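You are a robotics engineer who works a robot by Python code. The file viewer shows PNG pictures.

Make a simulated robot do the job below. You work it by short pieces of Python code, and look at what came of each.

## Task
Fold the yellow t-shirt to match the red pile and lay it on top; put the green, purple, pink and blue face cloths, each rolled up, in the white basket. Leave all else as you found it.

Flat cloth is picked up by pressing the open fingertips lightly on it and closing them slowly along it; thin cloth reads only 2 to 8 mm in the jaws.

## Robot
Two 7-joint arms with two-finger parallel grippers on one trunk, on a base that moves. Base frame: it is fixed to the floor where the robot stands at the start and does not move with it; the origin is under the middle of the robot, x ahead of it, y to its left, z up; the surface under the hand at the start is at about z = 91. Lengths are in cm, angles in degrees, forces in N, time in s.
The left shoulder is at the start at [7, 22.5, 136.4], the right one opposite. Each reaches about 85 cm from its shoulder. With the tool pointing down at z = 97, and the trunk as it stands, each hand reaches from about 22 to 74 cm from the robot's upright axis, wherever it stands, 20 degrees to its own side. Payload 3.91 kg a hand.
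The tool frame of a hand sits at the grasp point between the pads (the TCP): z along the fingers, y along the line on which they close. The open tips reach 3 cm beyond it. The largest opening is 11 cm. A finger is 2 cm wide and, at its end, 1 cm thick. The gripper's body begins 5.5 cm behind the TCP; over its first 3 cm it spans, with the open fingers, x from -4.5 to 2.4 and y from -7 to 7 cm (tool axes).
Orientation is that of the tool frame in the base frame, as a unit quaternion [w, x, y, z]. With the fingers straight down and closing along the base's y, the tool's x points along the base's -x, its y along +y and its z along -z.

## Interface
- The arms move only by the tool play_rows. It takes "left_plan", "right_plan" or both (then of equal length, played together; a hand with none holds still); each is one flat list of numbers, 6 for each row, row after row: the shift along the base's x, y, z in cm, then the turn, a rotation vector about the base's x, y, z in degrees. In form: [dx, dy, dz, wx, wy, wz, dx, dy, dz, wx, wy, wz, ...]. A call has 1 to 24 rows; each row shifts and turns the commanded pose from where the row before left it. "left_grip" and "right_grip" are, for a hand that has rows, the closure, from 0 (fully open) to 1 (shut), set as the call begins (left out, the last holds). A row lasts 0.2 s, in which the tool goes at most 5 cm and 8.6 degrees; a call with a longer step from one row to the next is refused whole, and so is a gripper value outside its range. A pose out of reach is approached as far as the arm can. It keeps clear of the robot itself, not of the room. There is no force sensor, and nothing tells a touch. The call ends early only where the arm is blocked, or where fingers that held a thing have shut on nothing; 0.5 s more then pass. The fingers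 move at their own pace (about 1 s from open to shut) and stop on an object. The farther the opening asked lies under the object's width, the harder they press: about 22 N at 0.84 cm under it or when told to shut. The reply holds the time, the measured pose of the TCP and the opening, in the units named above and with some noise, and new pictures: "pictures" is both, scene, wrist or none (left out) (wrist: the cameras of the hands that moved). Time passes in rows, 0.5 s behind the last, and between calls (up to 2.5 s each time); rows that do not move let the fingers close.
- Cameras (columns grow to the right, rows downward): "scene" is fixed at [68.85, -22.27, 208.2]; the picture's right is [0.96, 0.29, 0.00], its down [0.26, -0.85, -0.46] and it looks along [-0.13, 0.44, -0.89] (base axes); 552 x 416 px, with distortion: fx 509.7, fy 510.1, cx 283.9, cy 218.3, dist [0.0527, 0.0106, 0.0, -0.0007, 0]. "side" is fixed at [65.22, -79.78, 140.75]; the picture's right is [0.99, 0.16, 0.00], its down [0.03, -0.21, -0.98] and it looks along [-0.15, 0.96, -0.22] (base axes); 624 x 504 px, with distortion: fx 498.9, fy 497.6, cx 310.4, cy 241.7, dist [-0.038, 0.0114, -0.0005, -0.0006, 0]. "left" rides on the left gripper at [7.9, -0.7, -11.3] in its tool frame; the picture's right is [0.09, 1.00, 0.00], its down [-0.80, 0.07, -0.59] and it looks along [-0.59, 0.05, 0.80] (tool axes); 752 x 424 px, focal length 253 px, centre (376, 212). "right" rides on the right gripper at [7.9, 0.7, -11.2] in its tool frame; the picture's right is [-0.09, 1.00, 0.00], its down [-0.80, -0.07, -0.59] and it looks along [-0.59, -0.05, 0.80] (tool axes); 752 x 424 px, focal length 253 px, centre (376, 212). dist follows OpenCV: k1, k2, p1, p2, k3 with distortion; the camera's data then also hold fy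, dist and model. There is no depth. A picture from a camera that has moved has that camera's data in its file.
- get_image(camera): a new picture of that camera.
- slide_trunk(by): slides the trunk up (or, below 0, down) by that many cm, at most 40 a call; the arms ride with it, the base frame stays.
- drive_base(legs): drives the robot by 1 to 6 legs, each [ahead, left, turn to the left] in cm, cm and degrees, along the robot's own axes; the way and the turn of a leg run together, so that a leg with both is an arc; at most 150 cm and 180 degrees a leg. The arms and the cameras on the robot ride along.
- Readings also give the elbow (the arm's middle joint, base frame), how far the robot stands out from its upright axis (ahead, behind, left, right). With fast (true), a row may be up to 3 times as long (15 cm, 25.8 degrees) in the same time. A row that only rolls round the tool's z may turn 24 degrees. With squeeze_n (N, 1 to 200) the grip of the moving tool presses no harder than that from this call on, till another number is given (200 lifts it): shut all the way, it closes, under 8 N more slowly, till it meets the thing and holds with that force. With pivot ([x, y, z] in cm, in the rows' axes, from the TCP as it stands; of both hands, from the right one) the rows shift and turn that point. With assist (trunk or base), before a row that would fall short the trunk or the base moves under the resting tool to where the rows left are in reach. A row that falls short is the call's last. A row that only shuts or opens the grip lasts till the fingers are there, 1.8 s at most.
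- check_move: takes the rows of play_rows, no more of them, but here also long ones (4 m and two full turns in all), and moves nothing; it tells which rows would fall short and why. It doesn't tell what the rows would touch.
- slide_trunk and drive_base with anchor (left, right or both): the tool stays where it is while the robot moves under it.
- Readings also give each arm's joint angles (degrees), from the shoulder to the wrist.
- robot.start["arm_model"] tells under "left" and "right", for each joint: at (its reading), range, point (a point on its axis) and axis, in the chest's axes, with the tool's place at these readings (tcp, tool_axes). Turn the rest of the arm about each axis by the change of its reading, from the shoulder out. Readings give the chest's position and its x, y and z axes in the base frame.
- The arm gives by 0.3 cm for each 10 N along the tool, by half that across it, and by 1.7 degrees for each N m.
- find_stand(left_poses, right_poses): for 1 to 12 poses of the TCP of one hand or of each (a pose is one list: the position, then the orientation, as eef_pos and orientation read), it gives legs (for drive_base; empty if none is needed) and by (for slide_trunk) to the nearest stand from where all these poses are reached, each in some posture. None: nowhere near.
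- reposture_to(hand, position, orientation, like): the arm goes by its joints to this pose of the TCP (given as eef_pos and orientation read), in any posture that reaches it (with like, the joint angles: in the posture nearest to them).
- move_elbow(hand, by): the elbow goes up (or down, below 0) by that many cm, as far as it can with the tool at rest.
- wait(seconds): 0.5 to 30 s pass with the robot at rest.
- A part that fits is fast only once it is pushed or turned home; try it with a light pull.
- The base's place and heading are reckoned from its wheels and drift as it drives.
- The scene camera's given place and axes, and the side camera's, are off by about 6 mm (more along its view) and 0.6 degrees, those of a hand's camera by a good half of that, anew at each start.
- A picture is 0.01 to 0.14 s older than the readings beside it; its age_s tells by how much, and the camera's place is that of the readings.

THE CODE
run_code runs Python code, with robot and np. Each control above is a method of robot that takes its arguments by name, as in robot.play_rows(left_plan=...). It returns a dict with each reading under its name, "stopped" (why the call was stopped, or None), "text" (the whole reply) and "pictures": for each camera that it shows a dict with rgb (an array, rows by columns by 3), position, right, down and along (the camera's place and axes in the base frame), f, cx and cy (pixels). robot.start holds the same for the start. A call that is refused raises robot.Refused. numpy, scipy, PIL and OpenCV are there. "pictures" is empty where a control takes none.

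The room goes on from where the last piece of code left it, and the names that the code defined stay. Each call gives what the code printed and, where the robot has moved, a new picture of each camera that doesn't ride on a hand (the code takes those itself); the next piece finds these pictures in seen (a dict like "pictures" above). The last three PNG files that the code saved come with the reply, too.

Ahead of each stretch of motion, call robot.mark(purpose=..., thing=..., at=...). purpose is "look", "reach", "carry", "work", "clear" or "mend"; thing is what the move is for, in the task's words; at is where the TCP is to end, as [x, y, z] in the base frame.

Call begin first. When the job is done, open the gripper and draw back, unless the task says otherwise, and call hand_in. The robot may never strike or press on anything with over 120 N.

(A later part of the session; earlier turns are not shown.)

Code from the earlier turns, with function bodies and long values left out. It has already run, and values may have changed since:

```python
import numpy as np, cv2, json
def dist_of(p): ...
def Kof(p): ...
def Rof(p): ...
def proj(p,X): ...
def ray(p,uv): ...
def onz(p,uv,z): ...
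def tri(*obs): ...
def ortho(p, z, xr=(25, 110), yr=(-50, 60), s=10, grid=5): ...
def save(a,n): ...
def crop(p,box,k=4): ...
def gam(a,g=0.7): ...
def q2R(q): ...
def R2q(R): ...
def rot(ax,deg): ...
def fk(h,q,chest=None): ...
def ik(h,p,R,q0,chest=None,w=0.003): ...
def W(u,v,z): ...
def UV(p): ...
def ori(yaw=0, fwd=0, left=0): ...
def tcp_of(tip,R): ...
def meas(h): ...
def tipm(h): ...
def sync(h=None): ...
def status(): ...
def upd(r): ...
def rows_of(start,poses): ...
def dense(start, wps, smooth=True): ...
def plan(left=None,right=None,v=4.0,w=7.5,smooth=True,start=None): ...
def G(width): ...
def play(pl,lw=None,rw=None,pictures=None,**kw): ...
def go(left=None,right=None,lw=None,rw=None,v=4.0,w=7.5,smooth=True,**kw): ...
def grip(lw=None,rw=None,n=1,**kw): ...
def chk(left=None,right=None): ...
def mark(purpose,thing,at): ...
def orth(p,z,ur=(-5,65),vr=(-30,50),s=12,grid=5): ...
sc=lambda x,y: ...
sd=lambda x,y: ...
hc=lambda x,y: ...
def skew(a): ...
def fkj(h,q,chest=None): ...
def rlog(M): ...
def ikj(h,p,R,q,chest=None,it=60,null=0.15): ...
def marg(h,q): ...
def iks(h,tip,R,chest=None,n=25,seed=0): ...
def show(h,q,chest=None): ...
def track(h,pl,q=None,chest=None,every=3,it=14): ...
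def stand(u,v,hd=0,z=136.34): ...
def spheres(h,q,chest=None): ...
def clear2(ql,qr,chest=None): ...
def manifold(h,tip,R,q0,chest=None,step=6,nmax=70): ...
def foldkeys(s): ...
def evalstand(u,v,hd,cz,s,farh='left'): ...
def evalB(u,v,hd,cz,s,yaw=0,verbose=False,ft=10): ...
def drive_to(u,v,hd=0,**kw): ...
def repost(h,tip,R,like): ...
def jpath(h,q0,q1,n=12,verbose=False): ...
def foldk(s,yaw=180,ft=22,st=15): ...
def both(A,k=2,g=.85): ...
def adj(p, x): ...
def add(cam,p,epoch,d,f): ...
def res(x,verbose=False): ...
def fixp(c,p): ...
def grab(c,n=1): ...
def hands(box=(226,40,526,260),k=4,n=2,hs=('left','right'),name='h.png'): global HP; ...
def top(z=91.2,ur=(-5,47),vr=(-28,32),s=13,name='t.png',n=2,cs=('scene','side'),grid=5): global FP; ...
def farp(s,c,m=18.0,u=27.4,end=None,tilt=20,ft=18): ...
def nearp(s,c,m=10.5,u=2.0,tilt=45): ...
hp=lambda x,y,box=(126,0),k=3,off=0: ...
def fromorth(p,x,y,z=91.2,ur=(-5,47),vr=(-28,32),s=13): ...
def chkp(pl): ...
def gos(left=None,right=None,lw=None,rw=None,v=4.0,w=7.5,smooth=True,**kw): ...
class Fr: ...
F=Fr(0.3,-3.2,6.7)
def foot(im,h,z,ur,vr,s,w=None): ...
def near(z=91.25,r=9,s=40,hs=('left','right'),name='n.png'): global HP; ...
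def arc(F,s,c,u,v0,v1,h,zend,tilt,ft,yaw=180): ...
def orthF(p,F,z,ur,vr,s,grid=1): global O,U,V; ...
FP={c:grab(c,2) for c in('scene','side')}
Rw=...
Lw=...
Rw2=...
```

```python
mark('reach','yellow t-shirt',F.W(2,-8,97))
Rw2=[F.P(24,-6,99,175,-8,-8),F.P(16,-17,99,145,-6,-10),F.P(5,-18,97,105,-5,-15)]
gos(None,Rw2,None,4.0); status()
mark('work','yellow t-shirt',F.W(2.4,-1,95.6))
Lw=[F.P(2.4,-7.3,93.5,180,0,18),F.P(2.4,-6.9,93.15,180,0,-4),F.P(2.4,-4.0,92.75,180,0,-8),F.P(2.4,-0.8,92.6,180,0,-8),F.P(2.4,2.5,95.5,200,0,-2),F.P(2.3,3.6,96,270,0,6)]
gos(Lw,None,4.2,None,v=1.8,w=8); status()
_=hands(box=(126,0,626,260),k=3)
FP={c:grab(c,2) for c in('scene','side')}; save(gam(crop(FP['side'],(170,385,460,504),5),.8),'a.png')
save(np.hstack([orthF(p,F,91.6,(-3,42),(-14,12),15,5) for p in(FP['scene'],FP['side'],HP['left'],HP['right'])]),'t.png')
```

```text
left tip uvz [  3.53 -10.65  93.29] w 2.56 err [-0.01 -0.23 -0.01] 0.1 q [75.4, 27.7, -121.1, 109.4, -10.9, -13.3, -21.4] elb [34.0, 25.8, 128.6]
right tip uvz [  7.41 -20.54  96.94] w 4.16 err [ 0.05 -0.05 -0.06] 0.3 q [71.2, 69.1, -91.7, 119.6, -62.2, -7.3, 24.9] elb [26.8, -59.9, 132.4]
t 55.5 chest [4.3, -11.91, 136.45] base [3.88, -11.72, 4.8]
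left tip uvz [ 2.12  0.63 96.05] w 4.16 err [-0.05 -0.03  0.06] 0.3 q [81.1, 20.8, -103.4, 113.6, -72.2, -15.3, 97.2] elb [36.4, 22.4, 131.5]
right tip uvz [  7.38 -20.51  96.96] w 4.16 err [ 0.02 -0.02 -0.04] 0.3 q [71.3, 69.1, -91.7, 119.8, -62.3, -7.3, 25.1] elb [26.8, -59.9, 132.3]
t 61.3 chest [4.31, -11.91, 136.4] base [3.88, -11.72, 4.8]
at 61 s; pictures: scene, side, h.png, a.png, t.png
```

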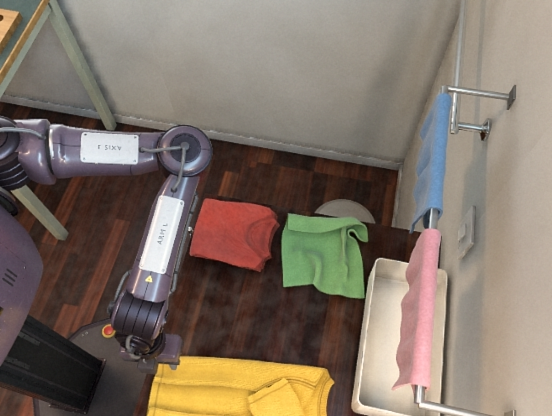

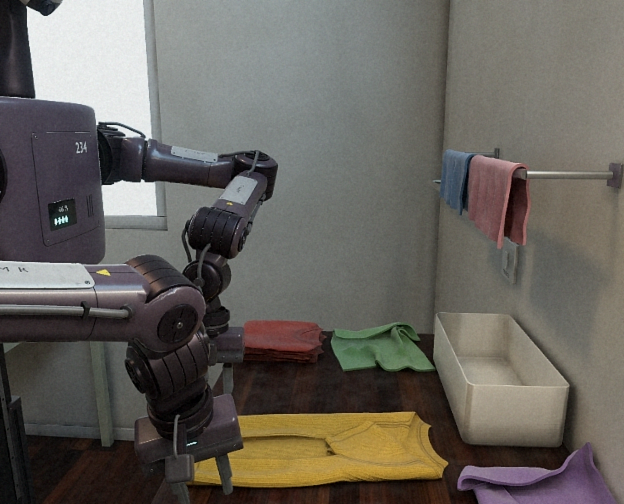

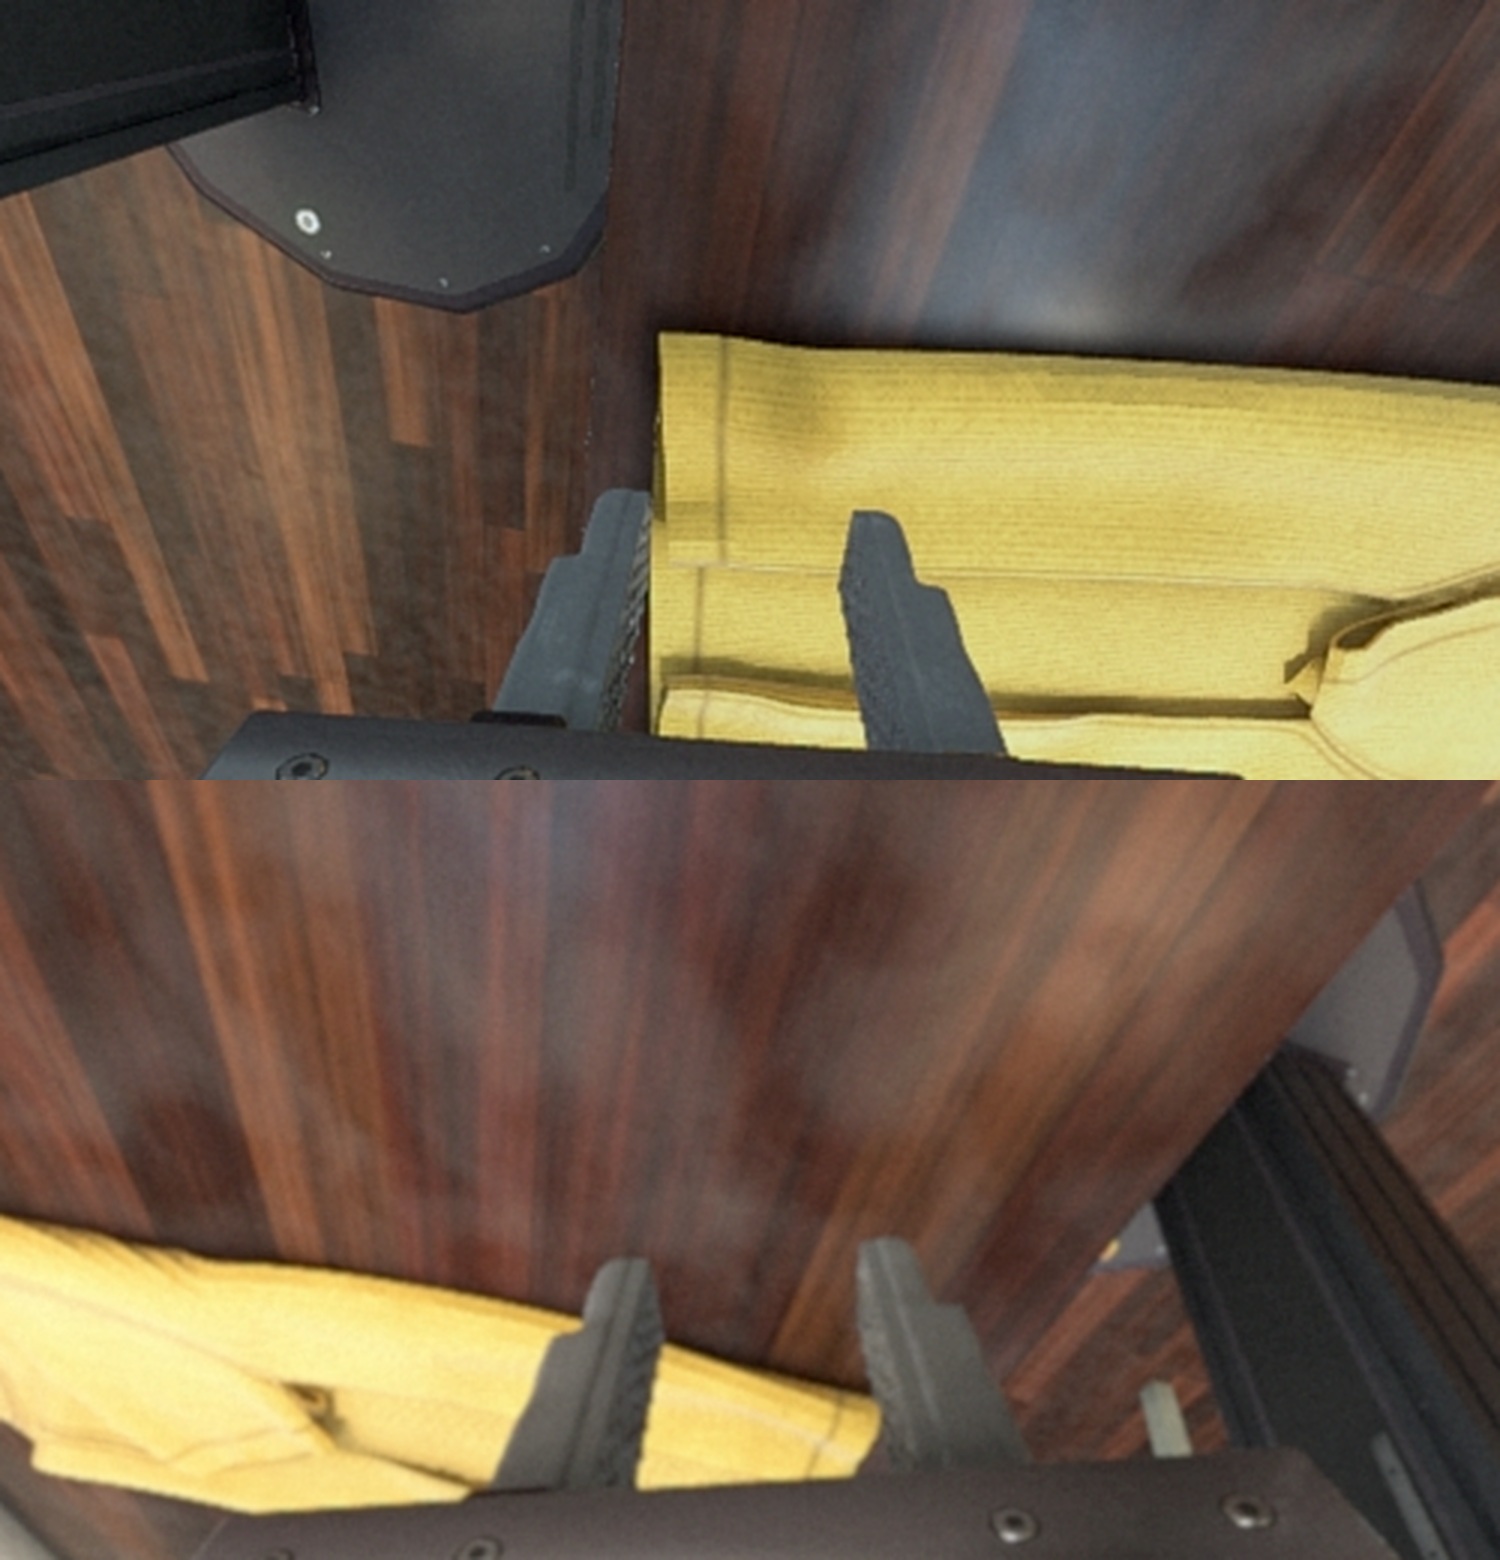

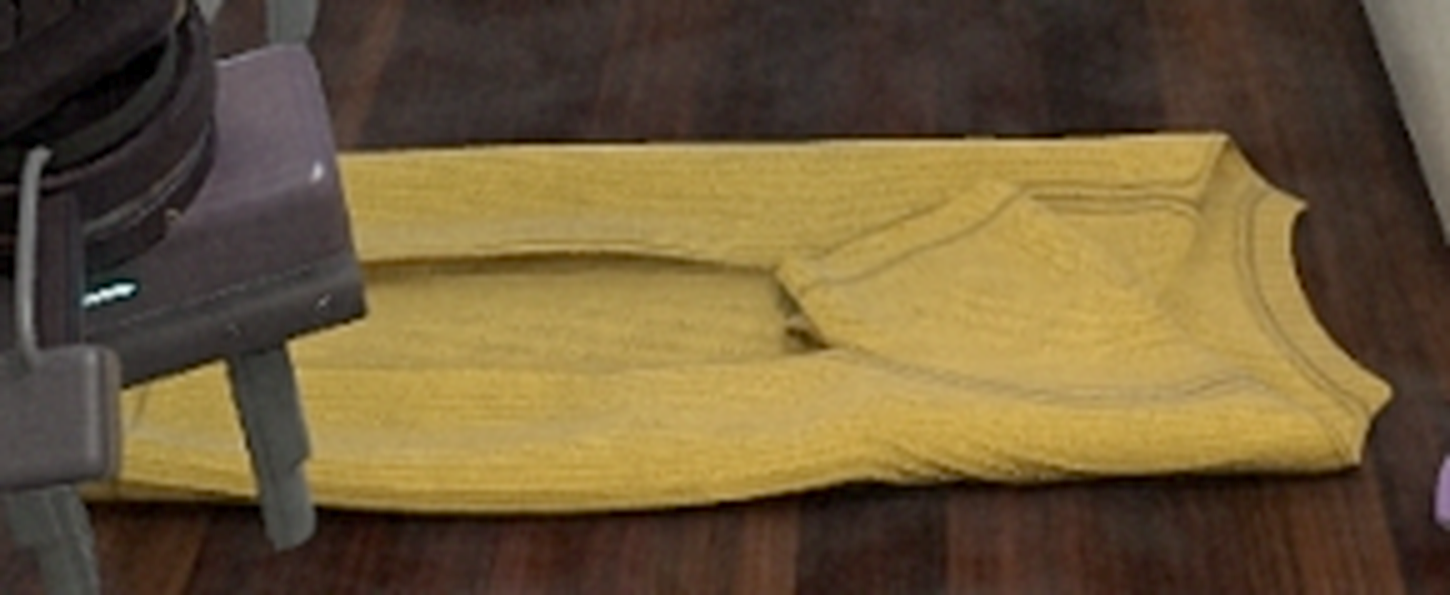

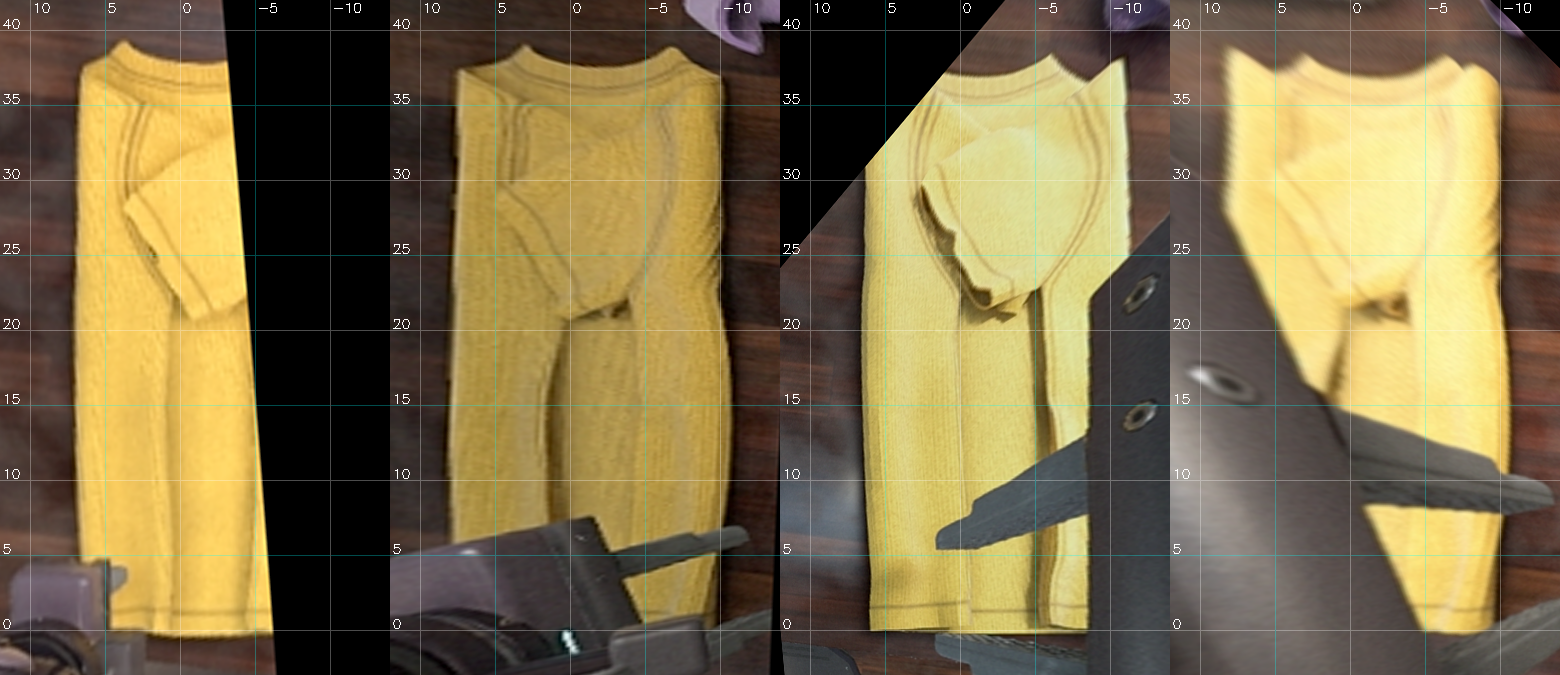

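```python
mark('reach','yellow t-shirt',F.W(2.6,-7.8,94.3))
Lw=[F.P(2.6,3.6,94,270,0,5),F.P(2.6,3.6,93,270,0,5)]
Rw=[F.P(3,-10,95,92,-1,-8),F.P(2.6,-7.8,93,90,0,-5)]
gos(Lw,Rw,4.2,4.2,v=3); status(); near(z=91.7)
```

```text
left tip uvz [ 2.45  0.67 93.02] w 4.16 err [-0.01 -0.01  0.02] 0.2 q [78.2, 19.7, -105.8, 109.5, -69.5, -17.6, 93.9] elb [36.3, 21.8, 129.9]
right tip uvz [  3.82 -10.57  93.02] w 4.16 err [0.01 0.09 0.02] 0.3 q [70.9, 40.9, -97.2, 115.4, -73.3, -19.7, 65.0] elb [36.7, -49.8, 128.3]
t 63.6 chest [4.34, -11.84, 136.34] base [3.88, -11.72, 4.8]
at 64 s; pictures: scene, side, n.png
```

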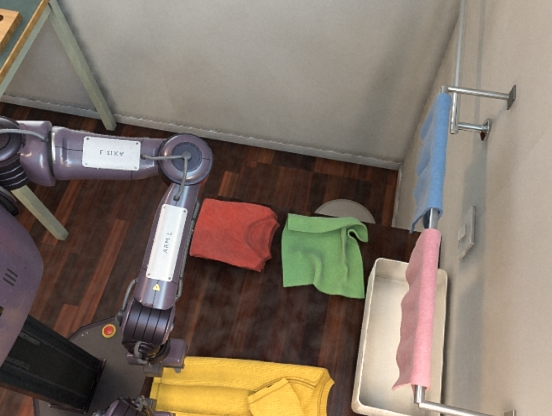

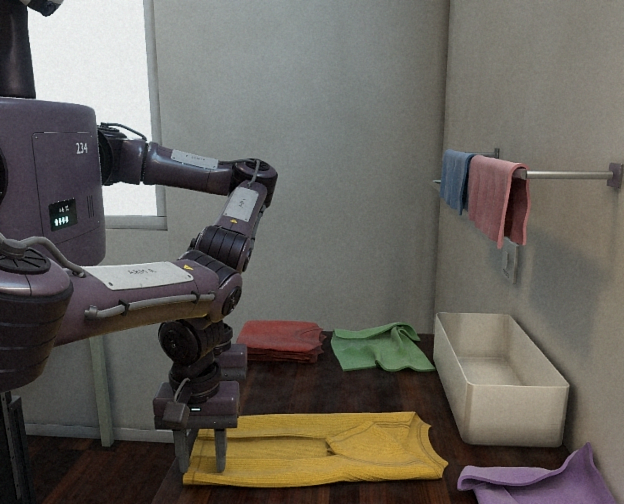

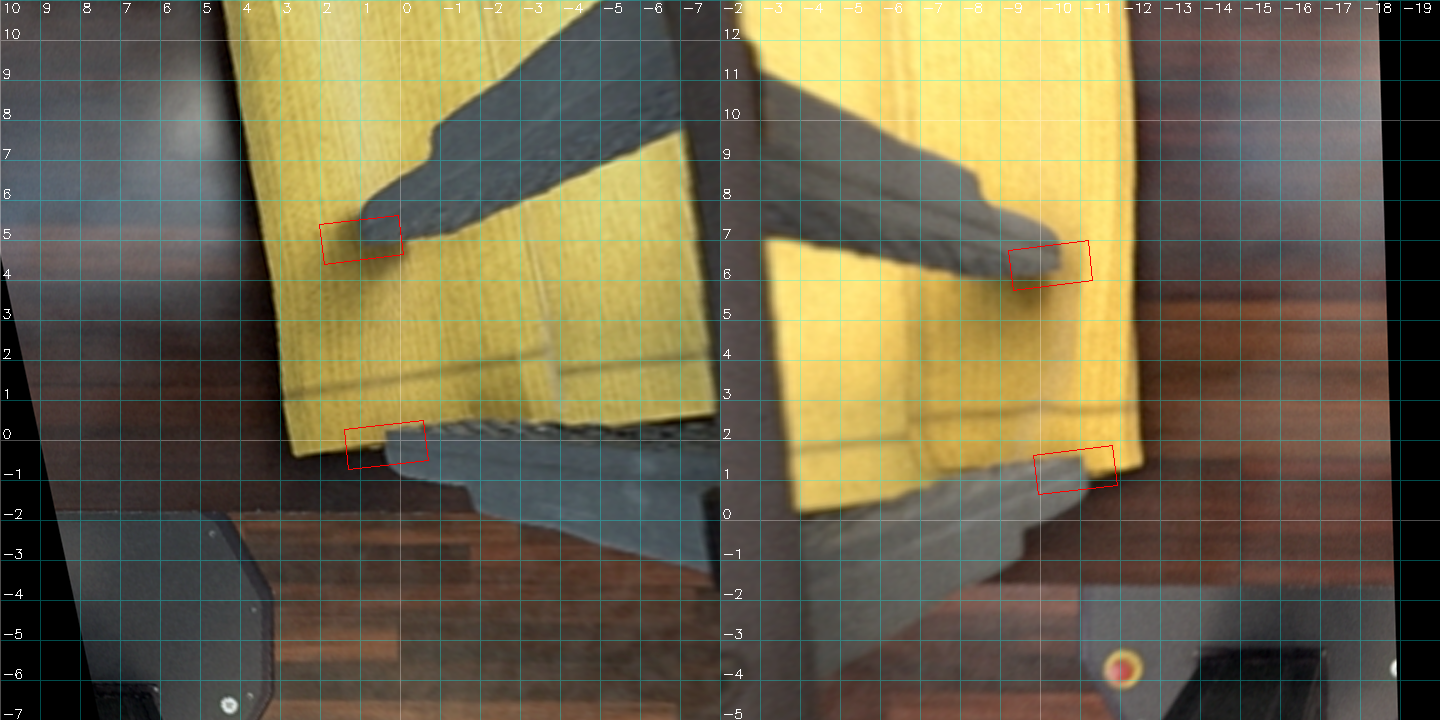

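```python
go(left=[F.P(2.65,3.6,91.35,270,0,5)],right=[F.P(2.65,-7.8,91.35,90,0,-5)],v=.9); status()
mark('work','yellow t-shirt',F.W(2.65,-7.8,94.3))
grip(0,0,squeeze_n=7.5); status(); _=hands()
FP={c:grab(c,2) for c in('scene','side')}
save(np.hstack([orthF(p,F,91.3,(-5,42),(-14,12),15,5) for p in(FP['scene'],FP['side'],HP['left'],HP['right'])]),'t.png')
```

```text
left tip uvz [ 2.49  0.61 91.63] w 4.16 err [-0.02 -0.08  0.28] 0.1 q [77.7, 19.0, -107.9, 107.6, -67.0, -18.1, 92.4] elb [36.3, 21.5, 129.6]
right tip uvz [  3.78 -10.58  91.52] w 4.14 err [-0.08  0.06  0.17] 0.2 q [69.2, 40.5, -98.1, 113.4, -71.3, -21.1, 62.9] elb [36.5, -49.7, 127.6]
t 64.6 chest [4.19, -11.83, 136.37] base [3.88, -11.72, 4.8]
left tip uvz [ 2.54  0.59 91.66] w 0.7 err [ 0.03 -0.09  0.31] 0.3 q [77.6, 19.0, -107.7, 107.6, -67.1, -18.2, 92.4] elb [36.3, 21.5, 129.6]
right tip uvz [  3.88 -10.55  91.54] w 0.83 err [0.02 0.07 0.19] 0.4 q [69.0, 41.0, -97.8, 113.6, -70.9, -21.1, 62.6] elb [36.4, -49.9, 127.5]
t 68.9 chest [4.24, -11.82, 136.35] base [3.88, -11.72, 4.8]
at 73 s; pictures: scene, side, h.png, t.png
```

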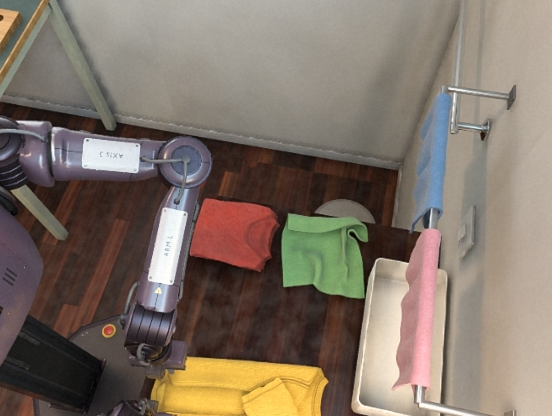

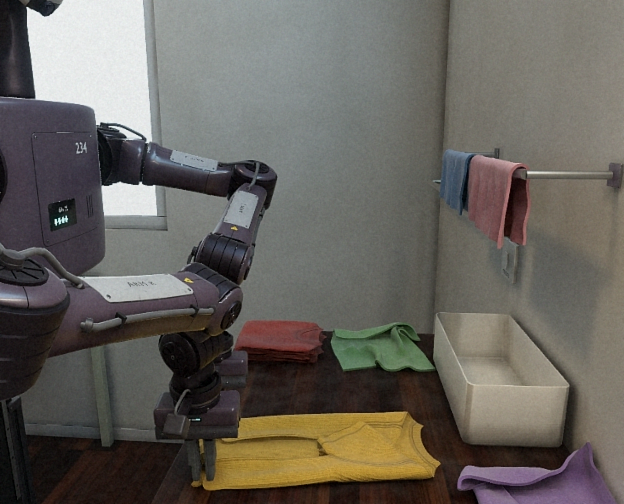

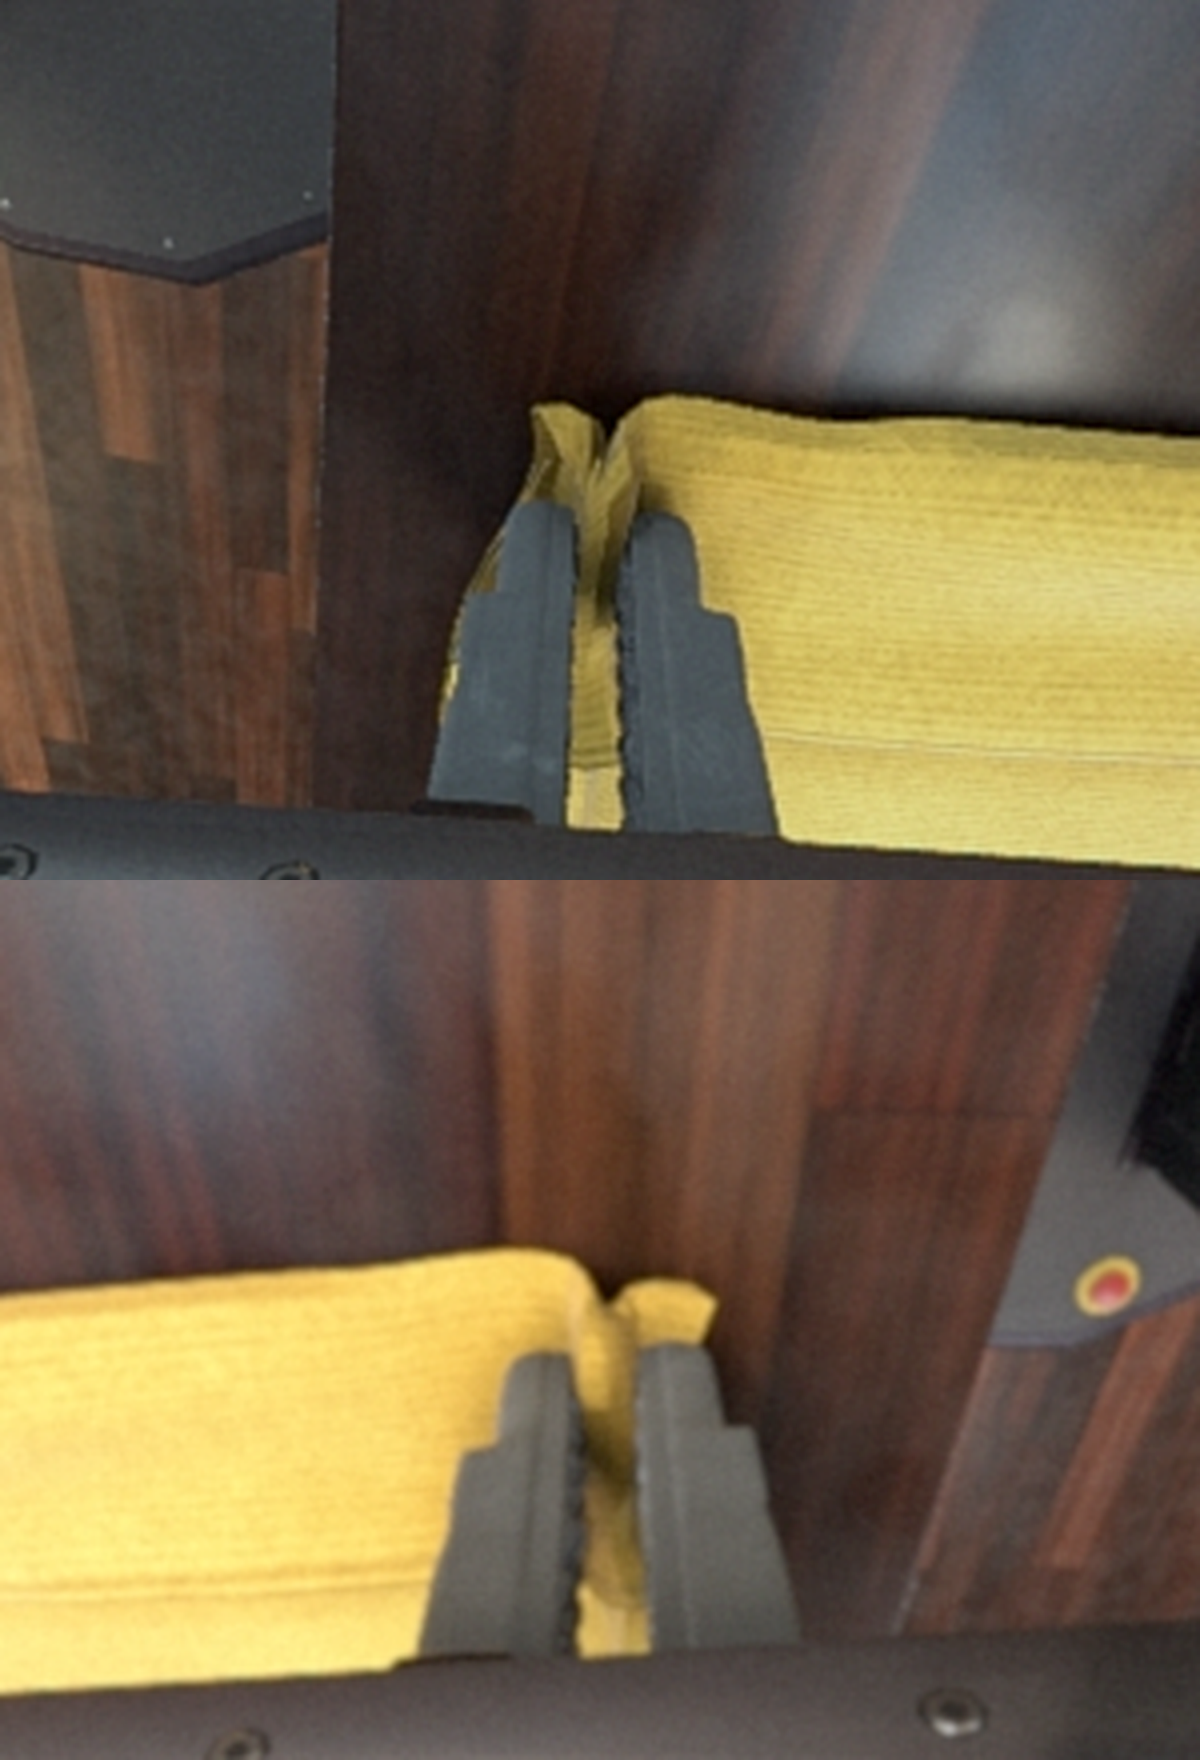

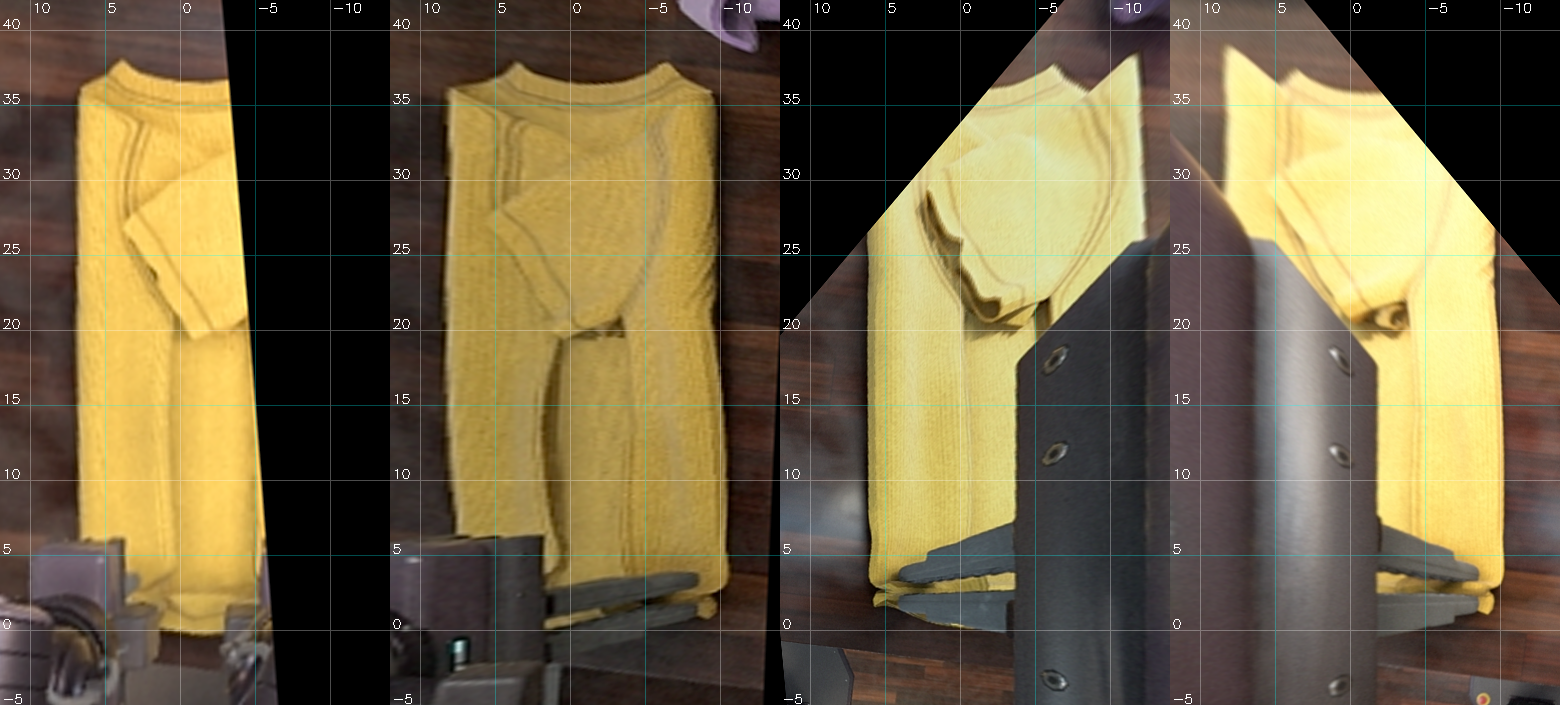

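```python
def two(F,pts,vl,vr,sp=5,yl=270,yr=90):
    # pts: (u,dv,z,fwd)
    return [F.P(u,vl+dv,z,yl,f,sp) for u,dv,z,f in pts],[F.P(u,vr+dv,z,yr,f,-sp) for u,dv,z,f in pts]
Lw,Rw=two(F,[(2.7,0,95,-3),(3.2,.2,100,-10),(4.5,.4,104.2,-12)],3.6,-7.8)
mark('work','yellow t-shirt',F.W(24,-7.5,97))
gos(Lw,Rw,v=2.5,squeeze_n=15); status(); _=hands(box=(126,0,626,260),k=3)
FP={c:grab(c,2) for c in('scene','side')}
save(np.hstack([orthF(p,F,91.3,(-5,42),(-14,12),15,5) for p in(FP['scene'],FP['side'],HP['left'],HP['right'])]),'t.png')
```

```text
left tip uvz [  4.31   1.21 104.25] w 0.49 err [ 0.01 -0.1   0.05] 0.3 q [104.8, 15.5, -109.4, 124.7, -70.0, -9.9, 114.2] elb [36.9, 19.8, 143.2]
right tip uvz [  5.62 -10.02 104.2 ] w 0.7 err [ 0.   -0.01 -0.  ] 0.5 q [96.4, 42.8, -104.1, 132.2, -72.7, -14.1, 81.4] elb [37.4, -50.6, 138.5]
t 75.3 chest [4.33, -11.86, 136.35] base [3.88, -11.72, 4.8]
at 75 s; pictures: scene, side, h.png, t.png
```

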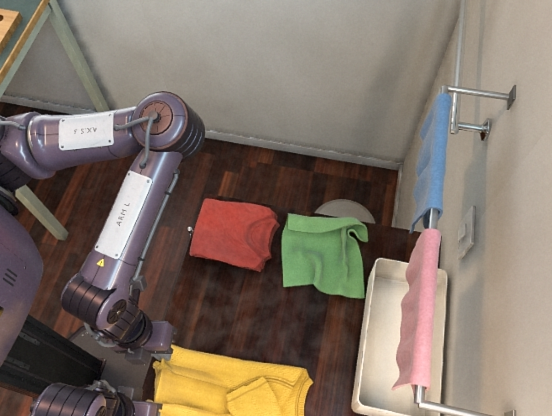

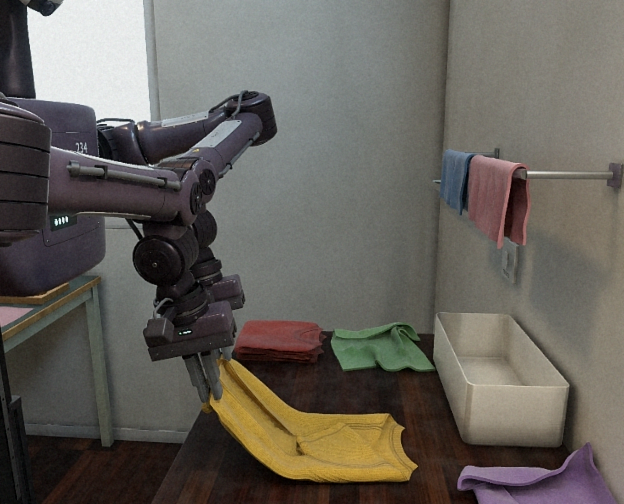

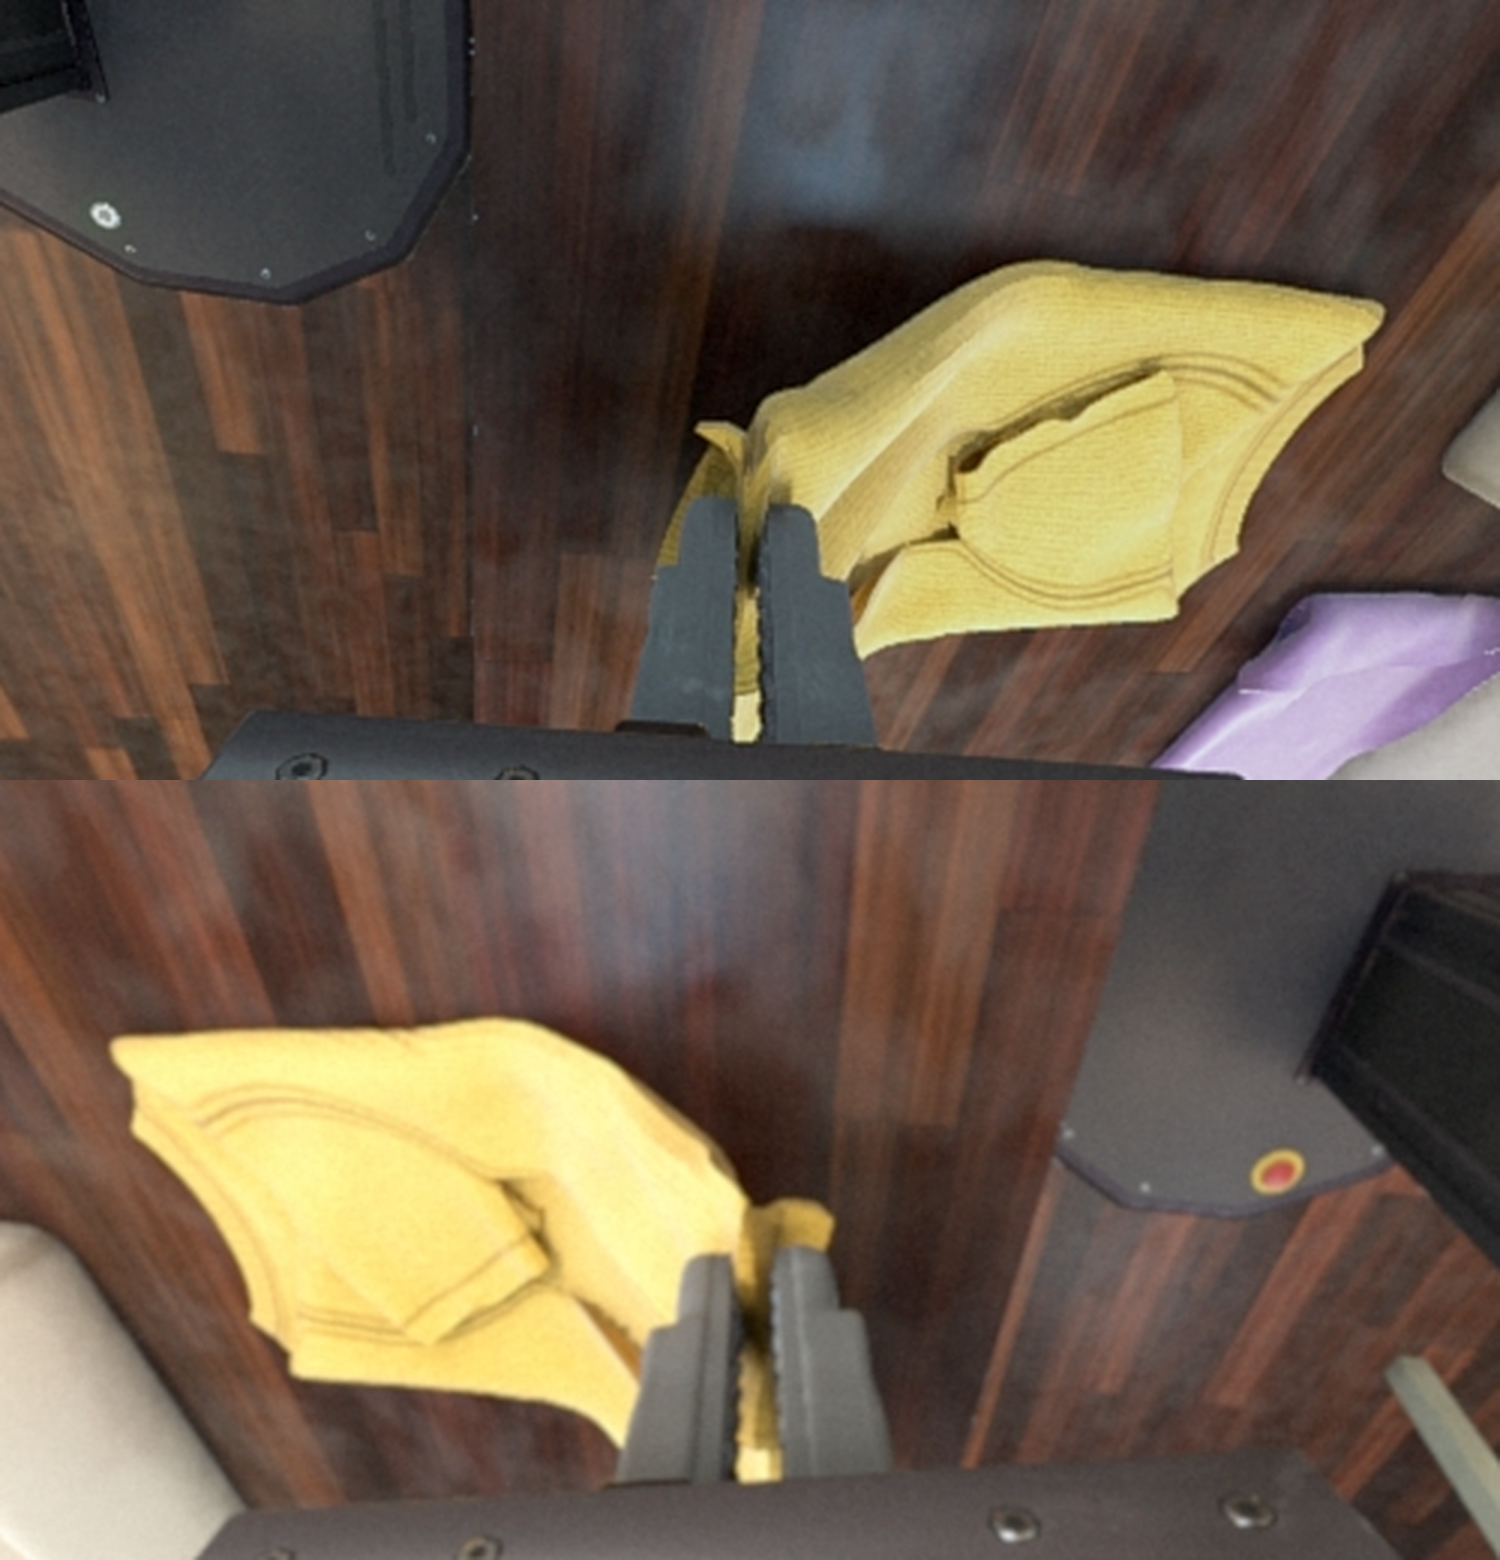

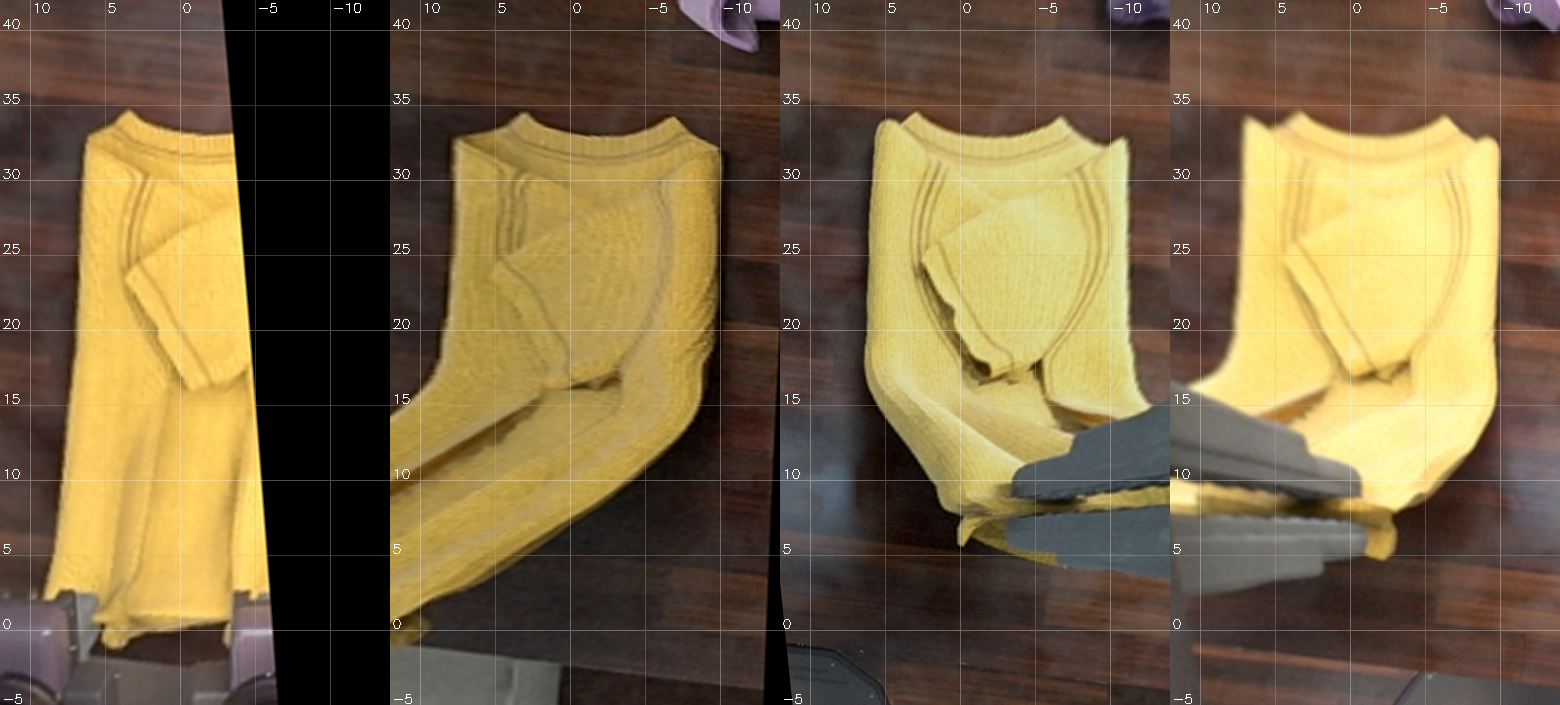

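```python
Lw,Rw=two(F,[(11,.4,105,-8),(18,.4,103.6,-3),(24,.4,99.5,2)],3.6,-7.8)
gos(Lw,Rw,v=2.5); status(); _=hands(box=(126,0,626,260),k=3)
FP={c:grab(c,2) for c in('scene','side')}
save(np.hstack([orthF(p,F,91.3,(-5,42),(-14,12),15,5) for p in(FP['scene'],FP['side'],HP['left'],HP['right'])]),'t.png')
for f in [5,10,15,20]:
    Lw,Rw=two(F,[(26.8,.4,96.8,f*.6),(28.3,.4,94.4,f)],3.6,-7.8); print(f,chkp(plan(Lw,Rw)))
```

```text
left tip uvz [23.71  3.54 99.59] w 0.49 err [ 0.03 -0.04  0.09] 0.3 q [97.6, 10.2, -117.9, 72.0, -62.3, 18.1, 70.8] elb [38.2, 17.3, 139.4]
right tip uvz [25.01 -7.69 99.5 ] w 0.7 err [-0.    0.04  0.  ] 0.4 q [93.1, 16.3, -110.7, 68.5, -69.5, 14.6, 47.2] elb [42.4, -37.8, 137.2]
t 77.8 chest [4.53, -11.76, 136.29] base [3.88, -11.72, 4.8]
5 True
10 True
left hand would fall short: row 3 (row 3: joint 3 at its end (1 is at the shoulder); short by 0.7 cm and 1.0 degrees; another posture of the arm reaches the last pose; with assist the robot looks for a place from which the rows are in reach)
right hand would fall short: row 2, 3 (row 2: the arm would meet the other arm; short by 0.3 cm and 1.0 degrees; another posture of the arm reaches the last pose; with assist the robot looks for a place from which the rows are in reach)
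15 False
left hand would fall short: row 2, 3 (row 2: the arm would meet the other arm; short by 0.7 cm and 2.0 degrees; another posture of the arm reaches the last pose; with assist the robot looks for a place from which the rows are in reach)
right hand would fall short: row 3, 4 (row 3: joint 3 at its end (1 is at the shoulder); short by 1.8 cm and 4.0 degrees; the last pose is in reach with the trunk moved by -5.0 cm; with assist the robot looks for a place from which the rows are in reach)
20 False
at 78 s; pictures: scene, side, h.png, t.png
```

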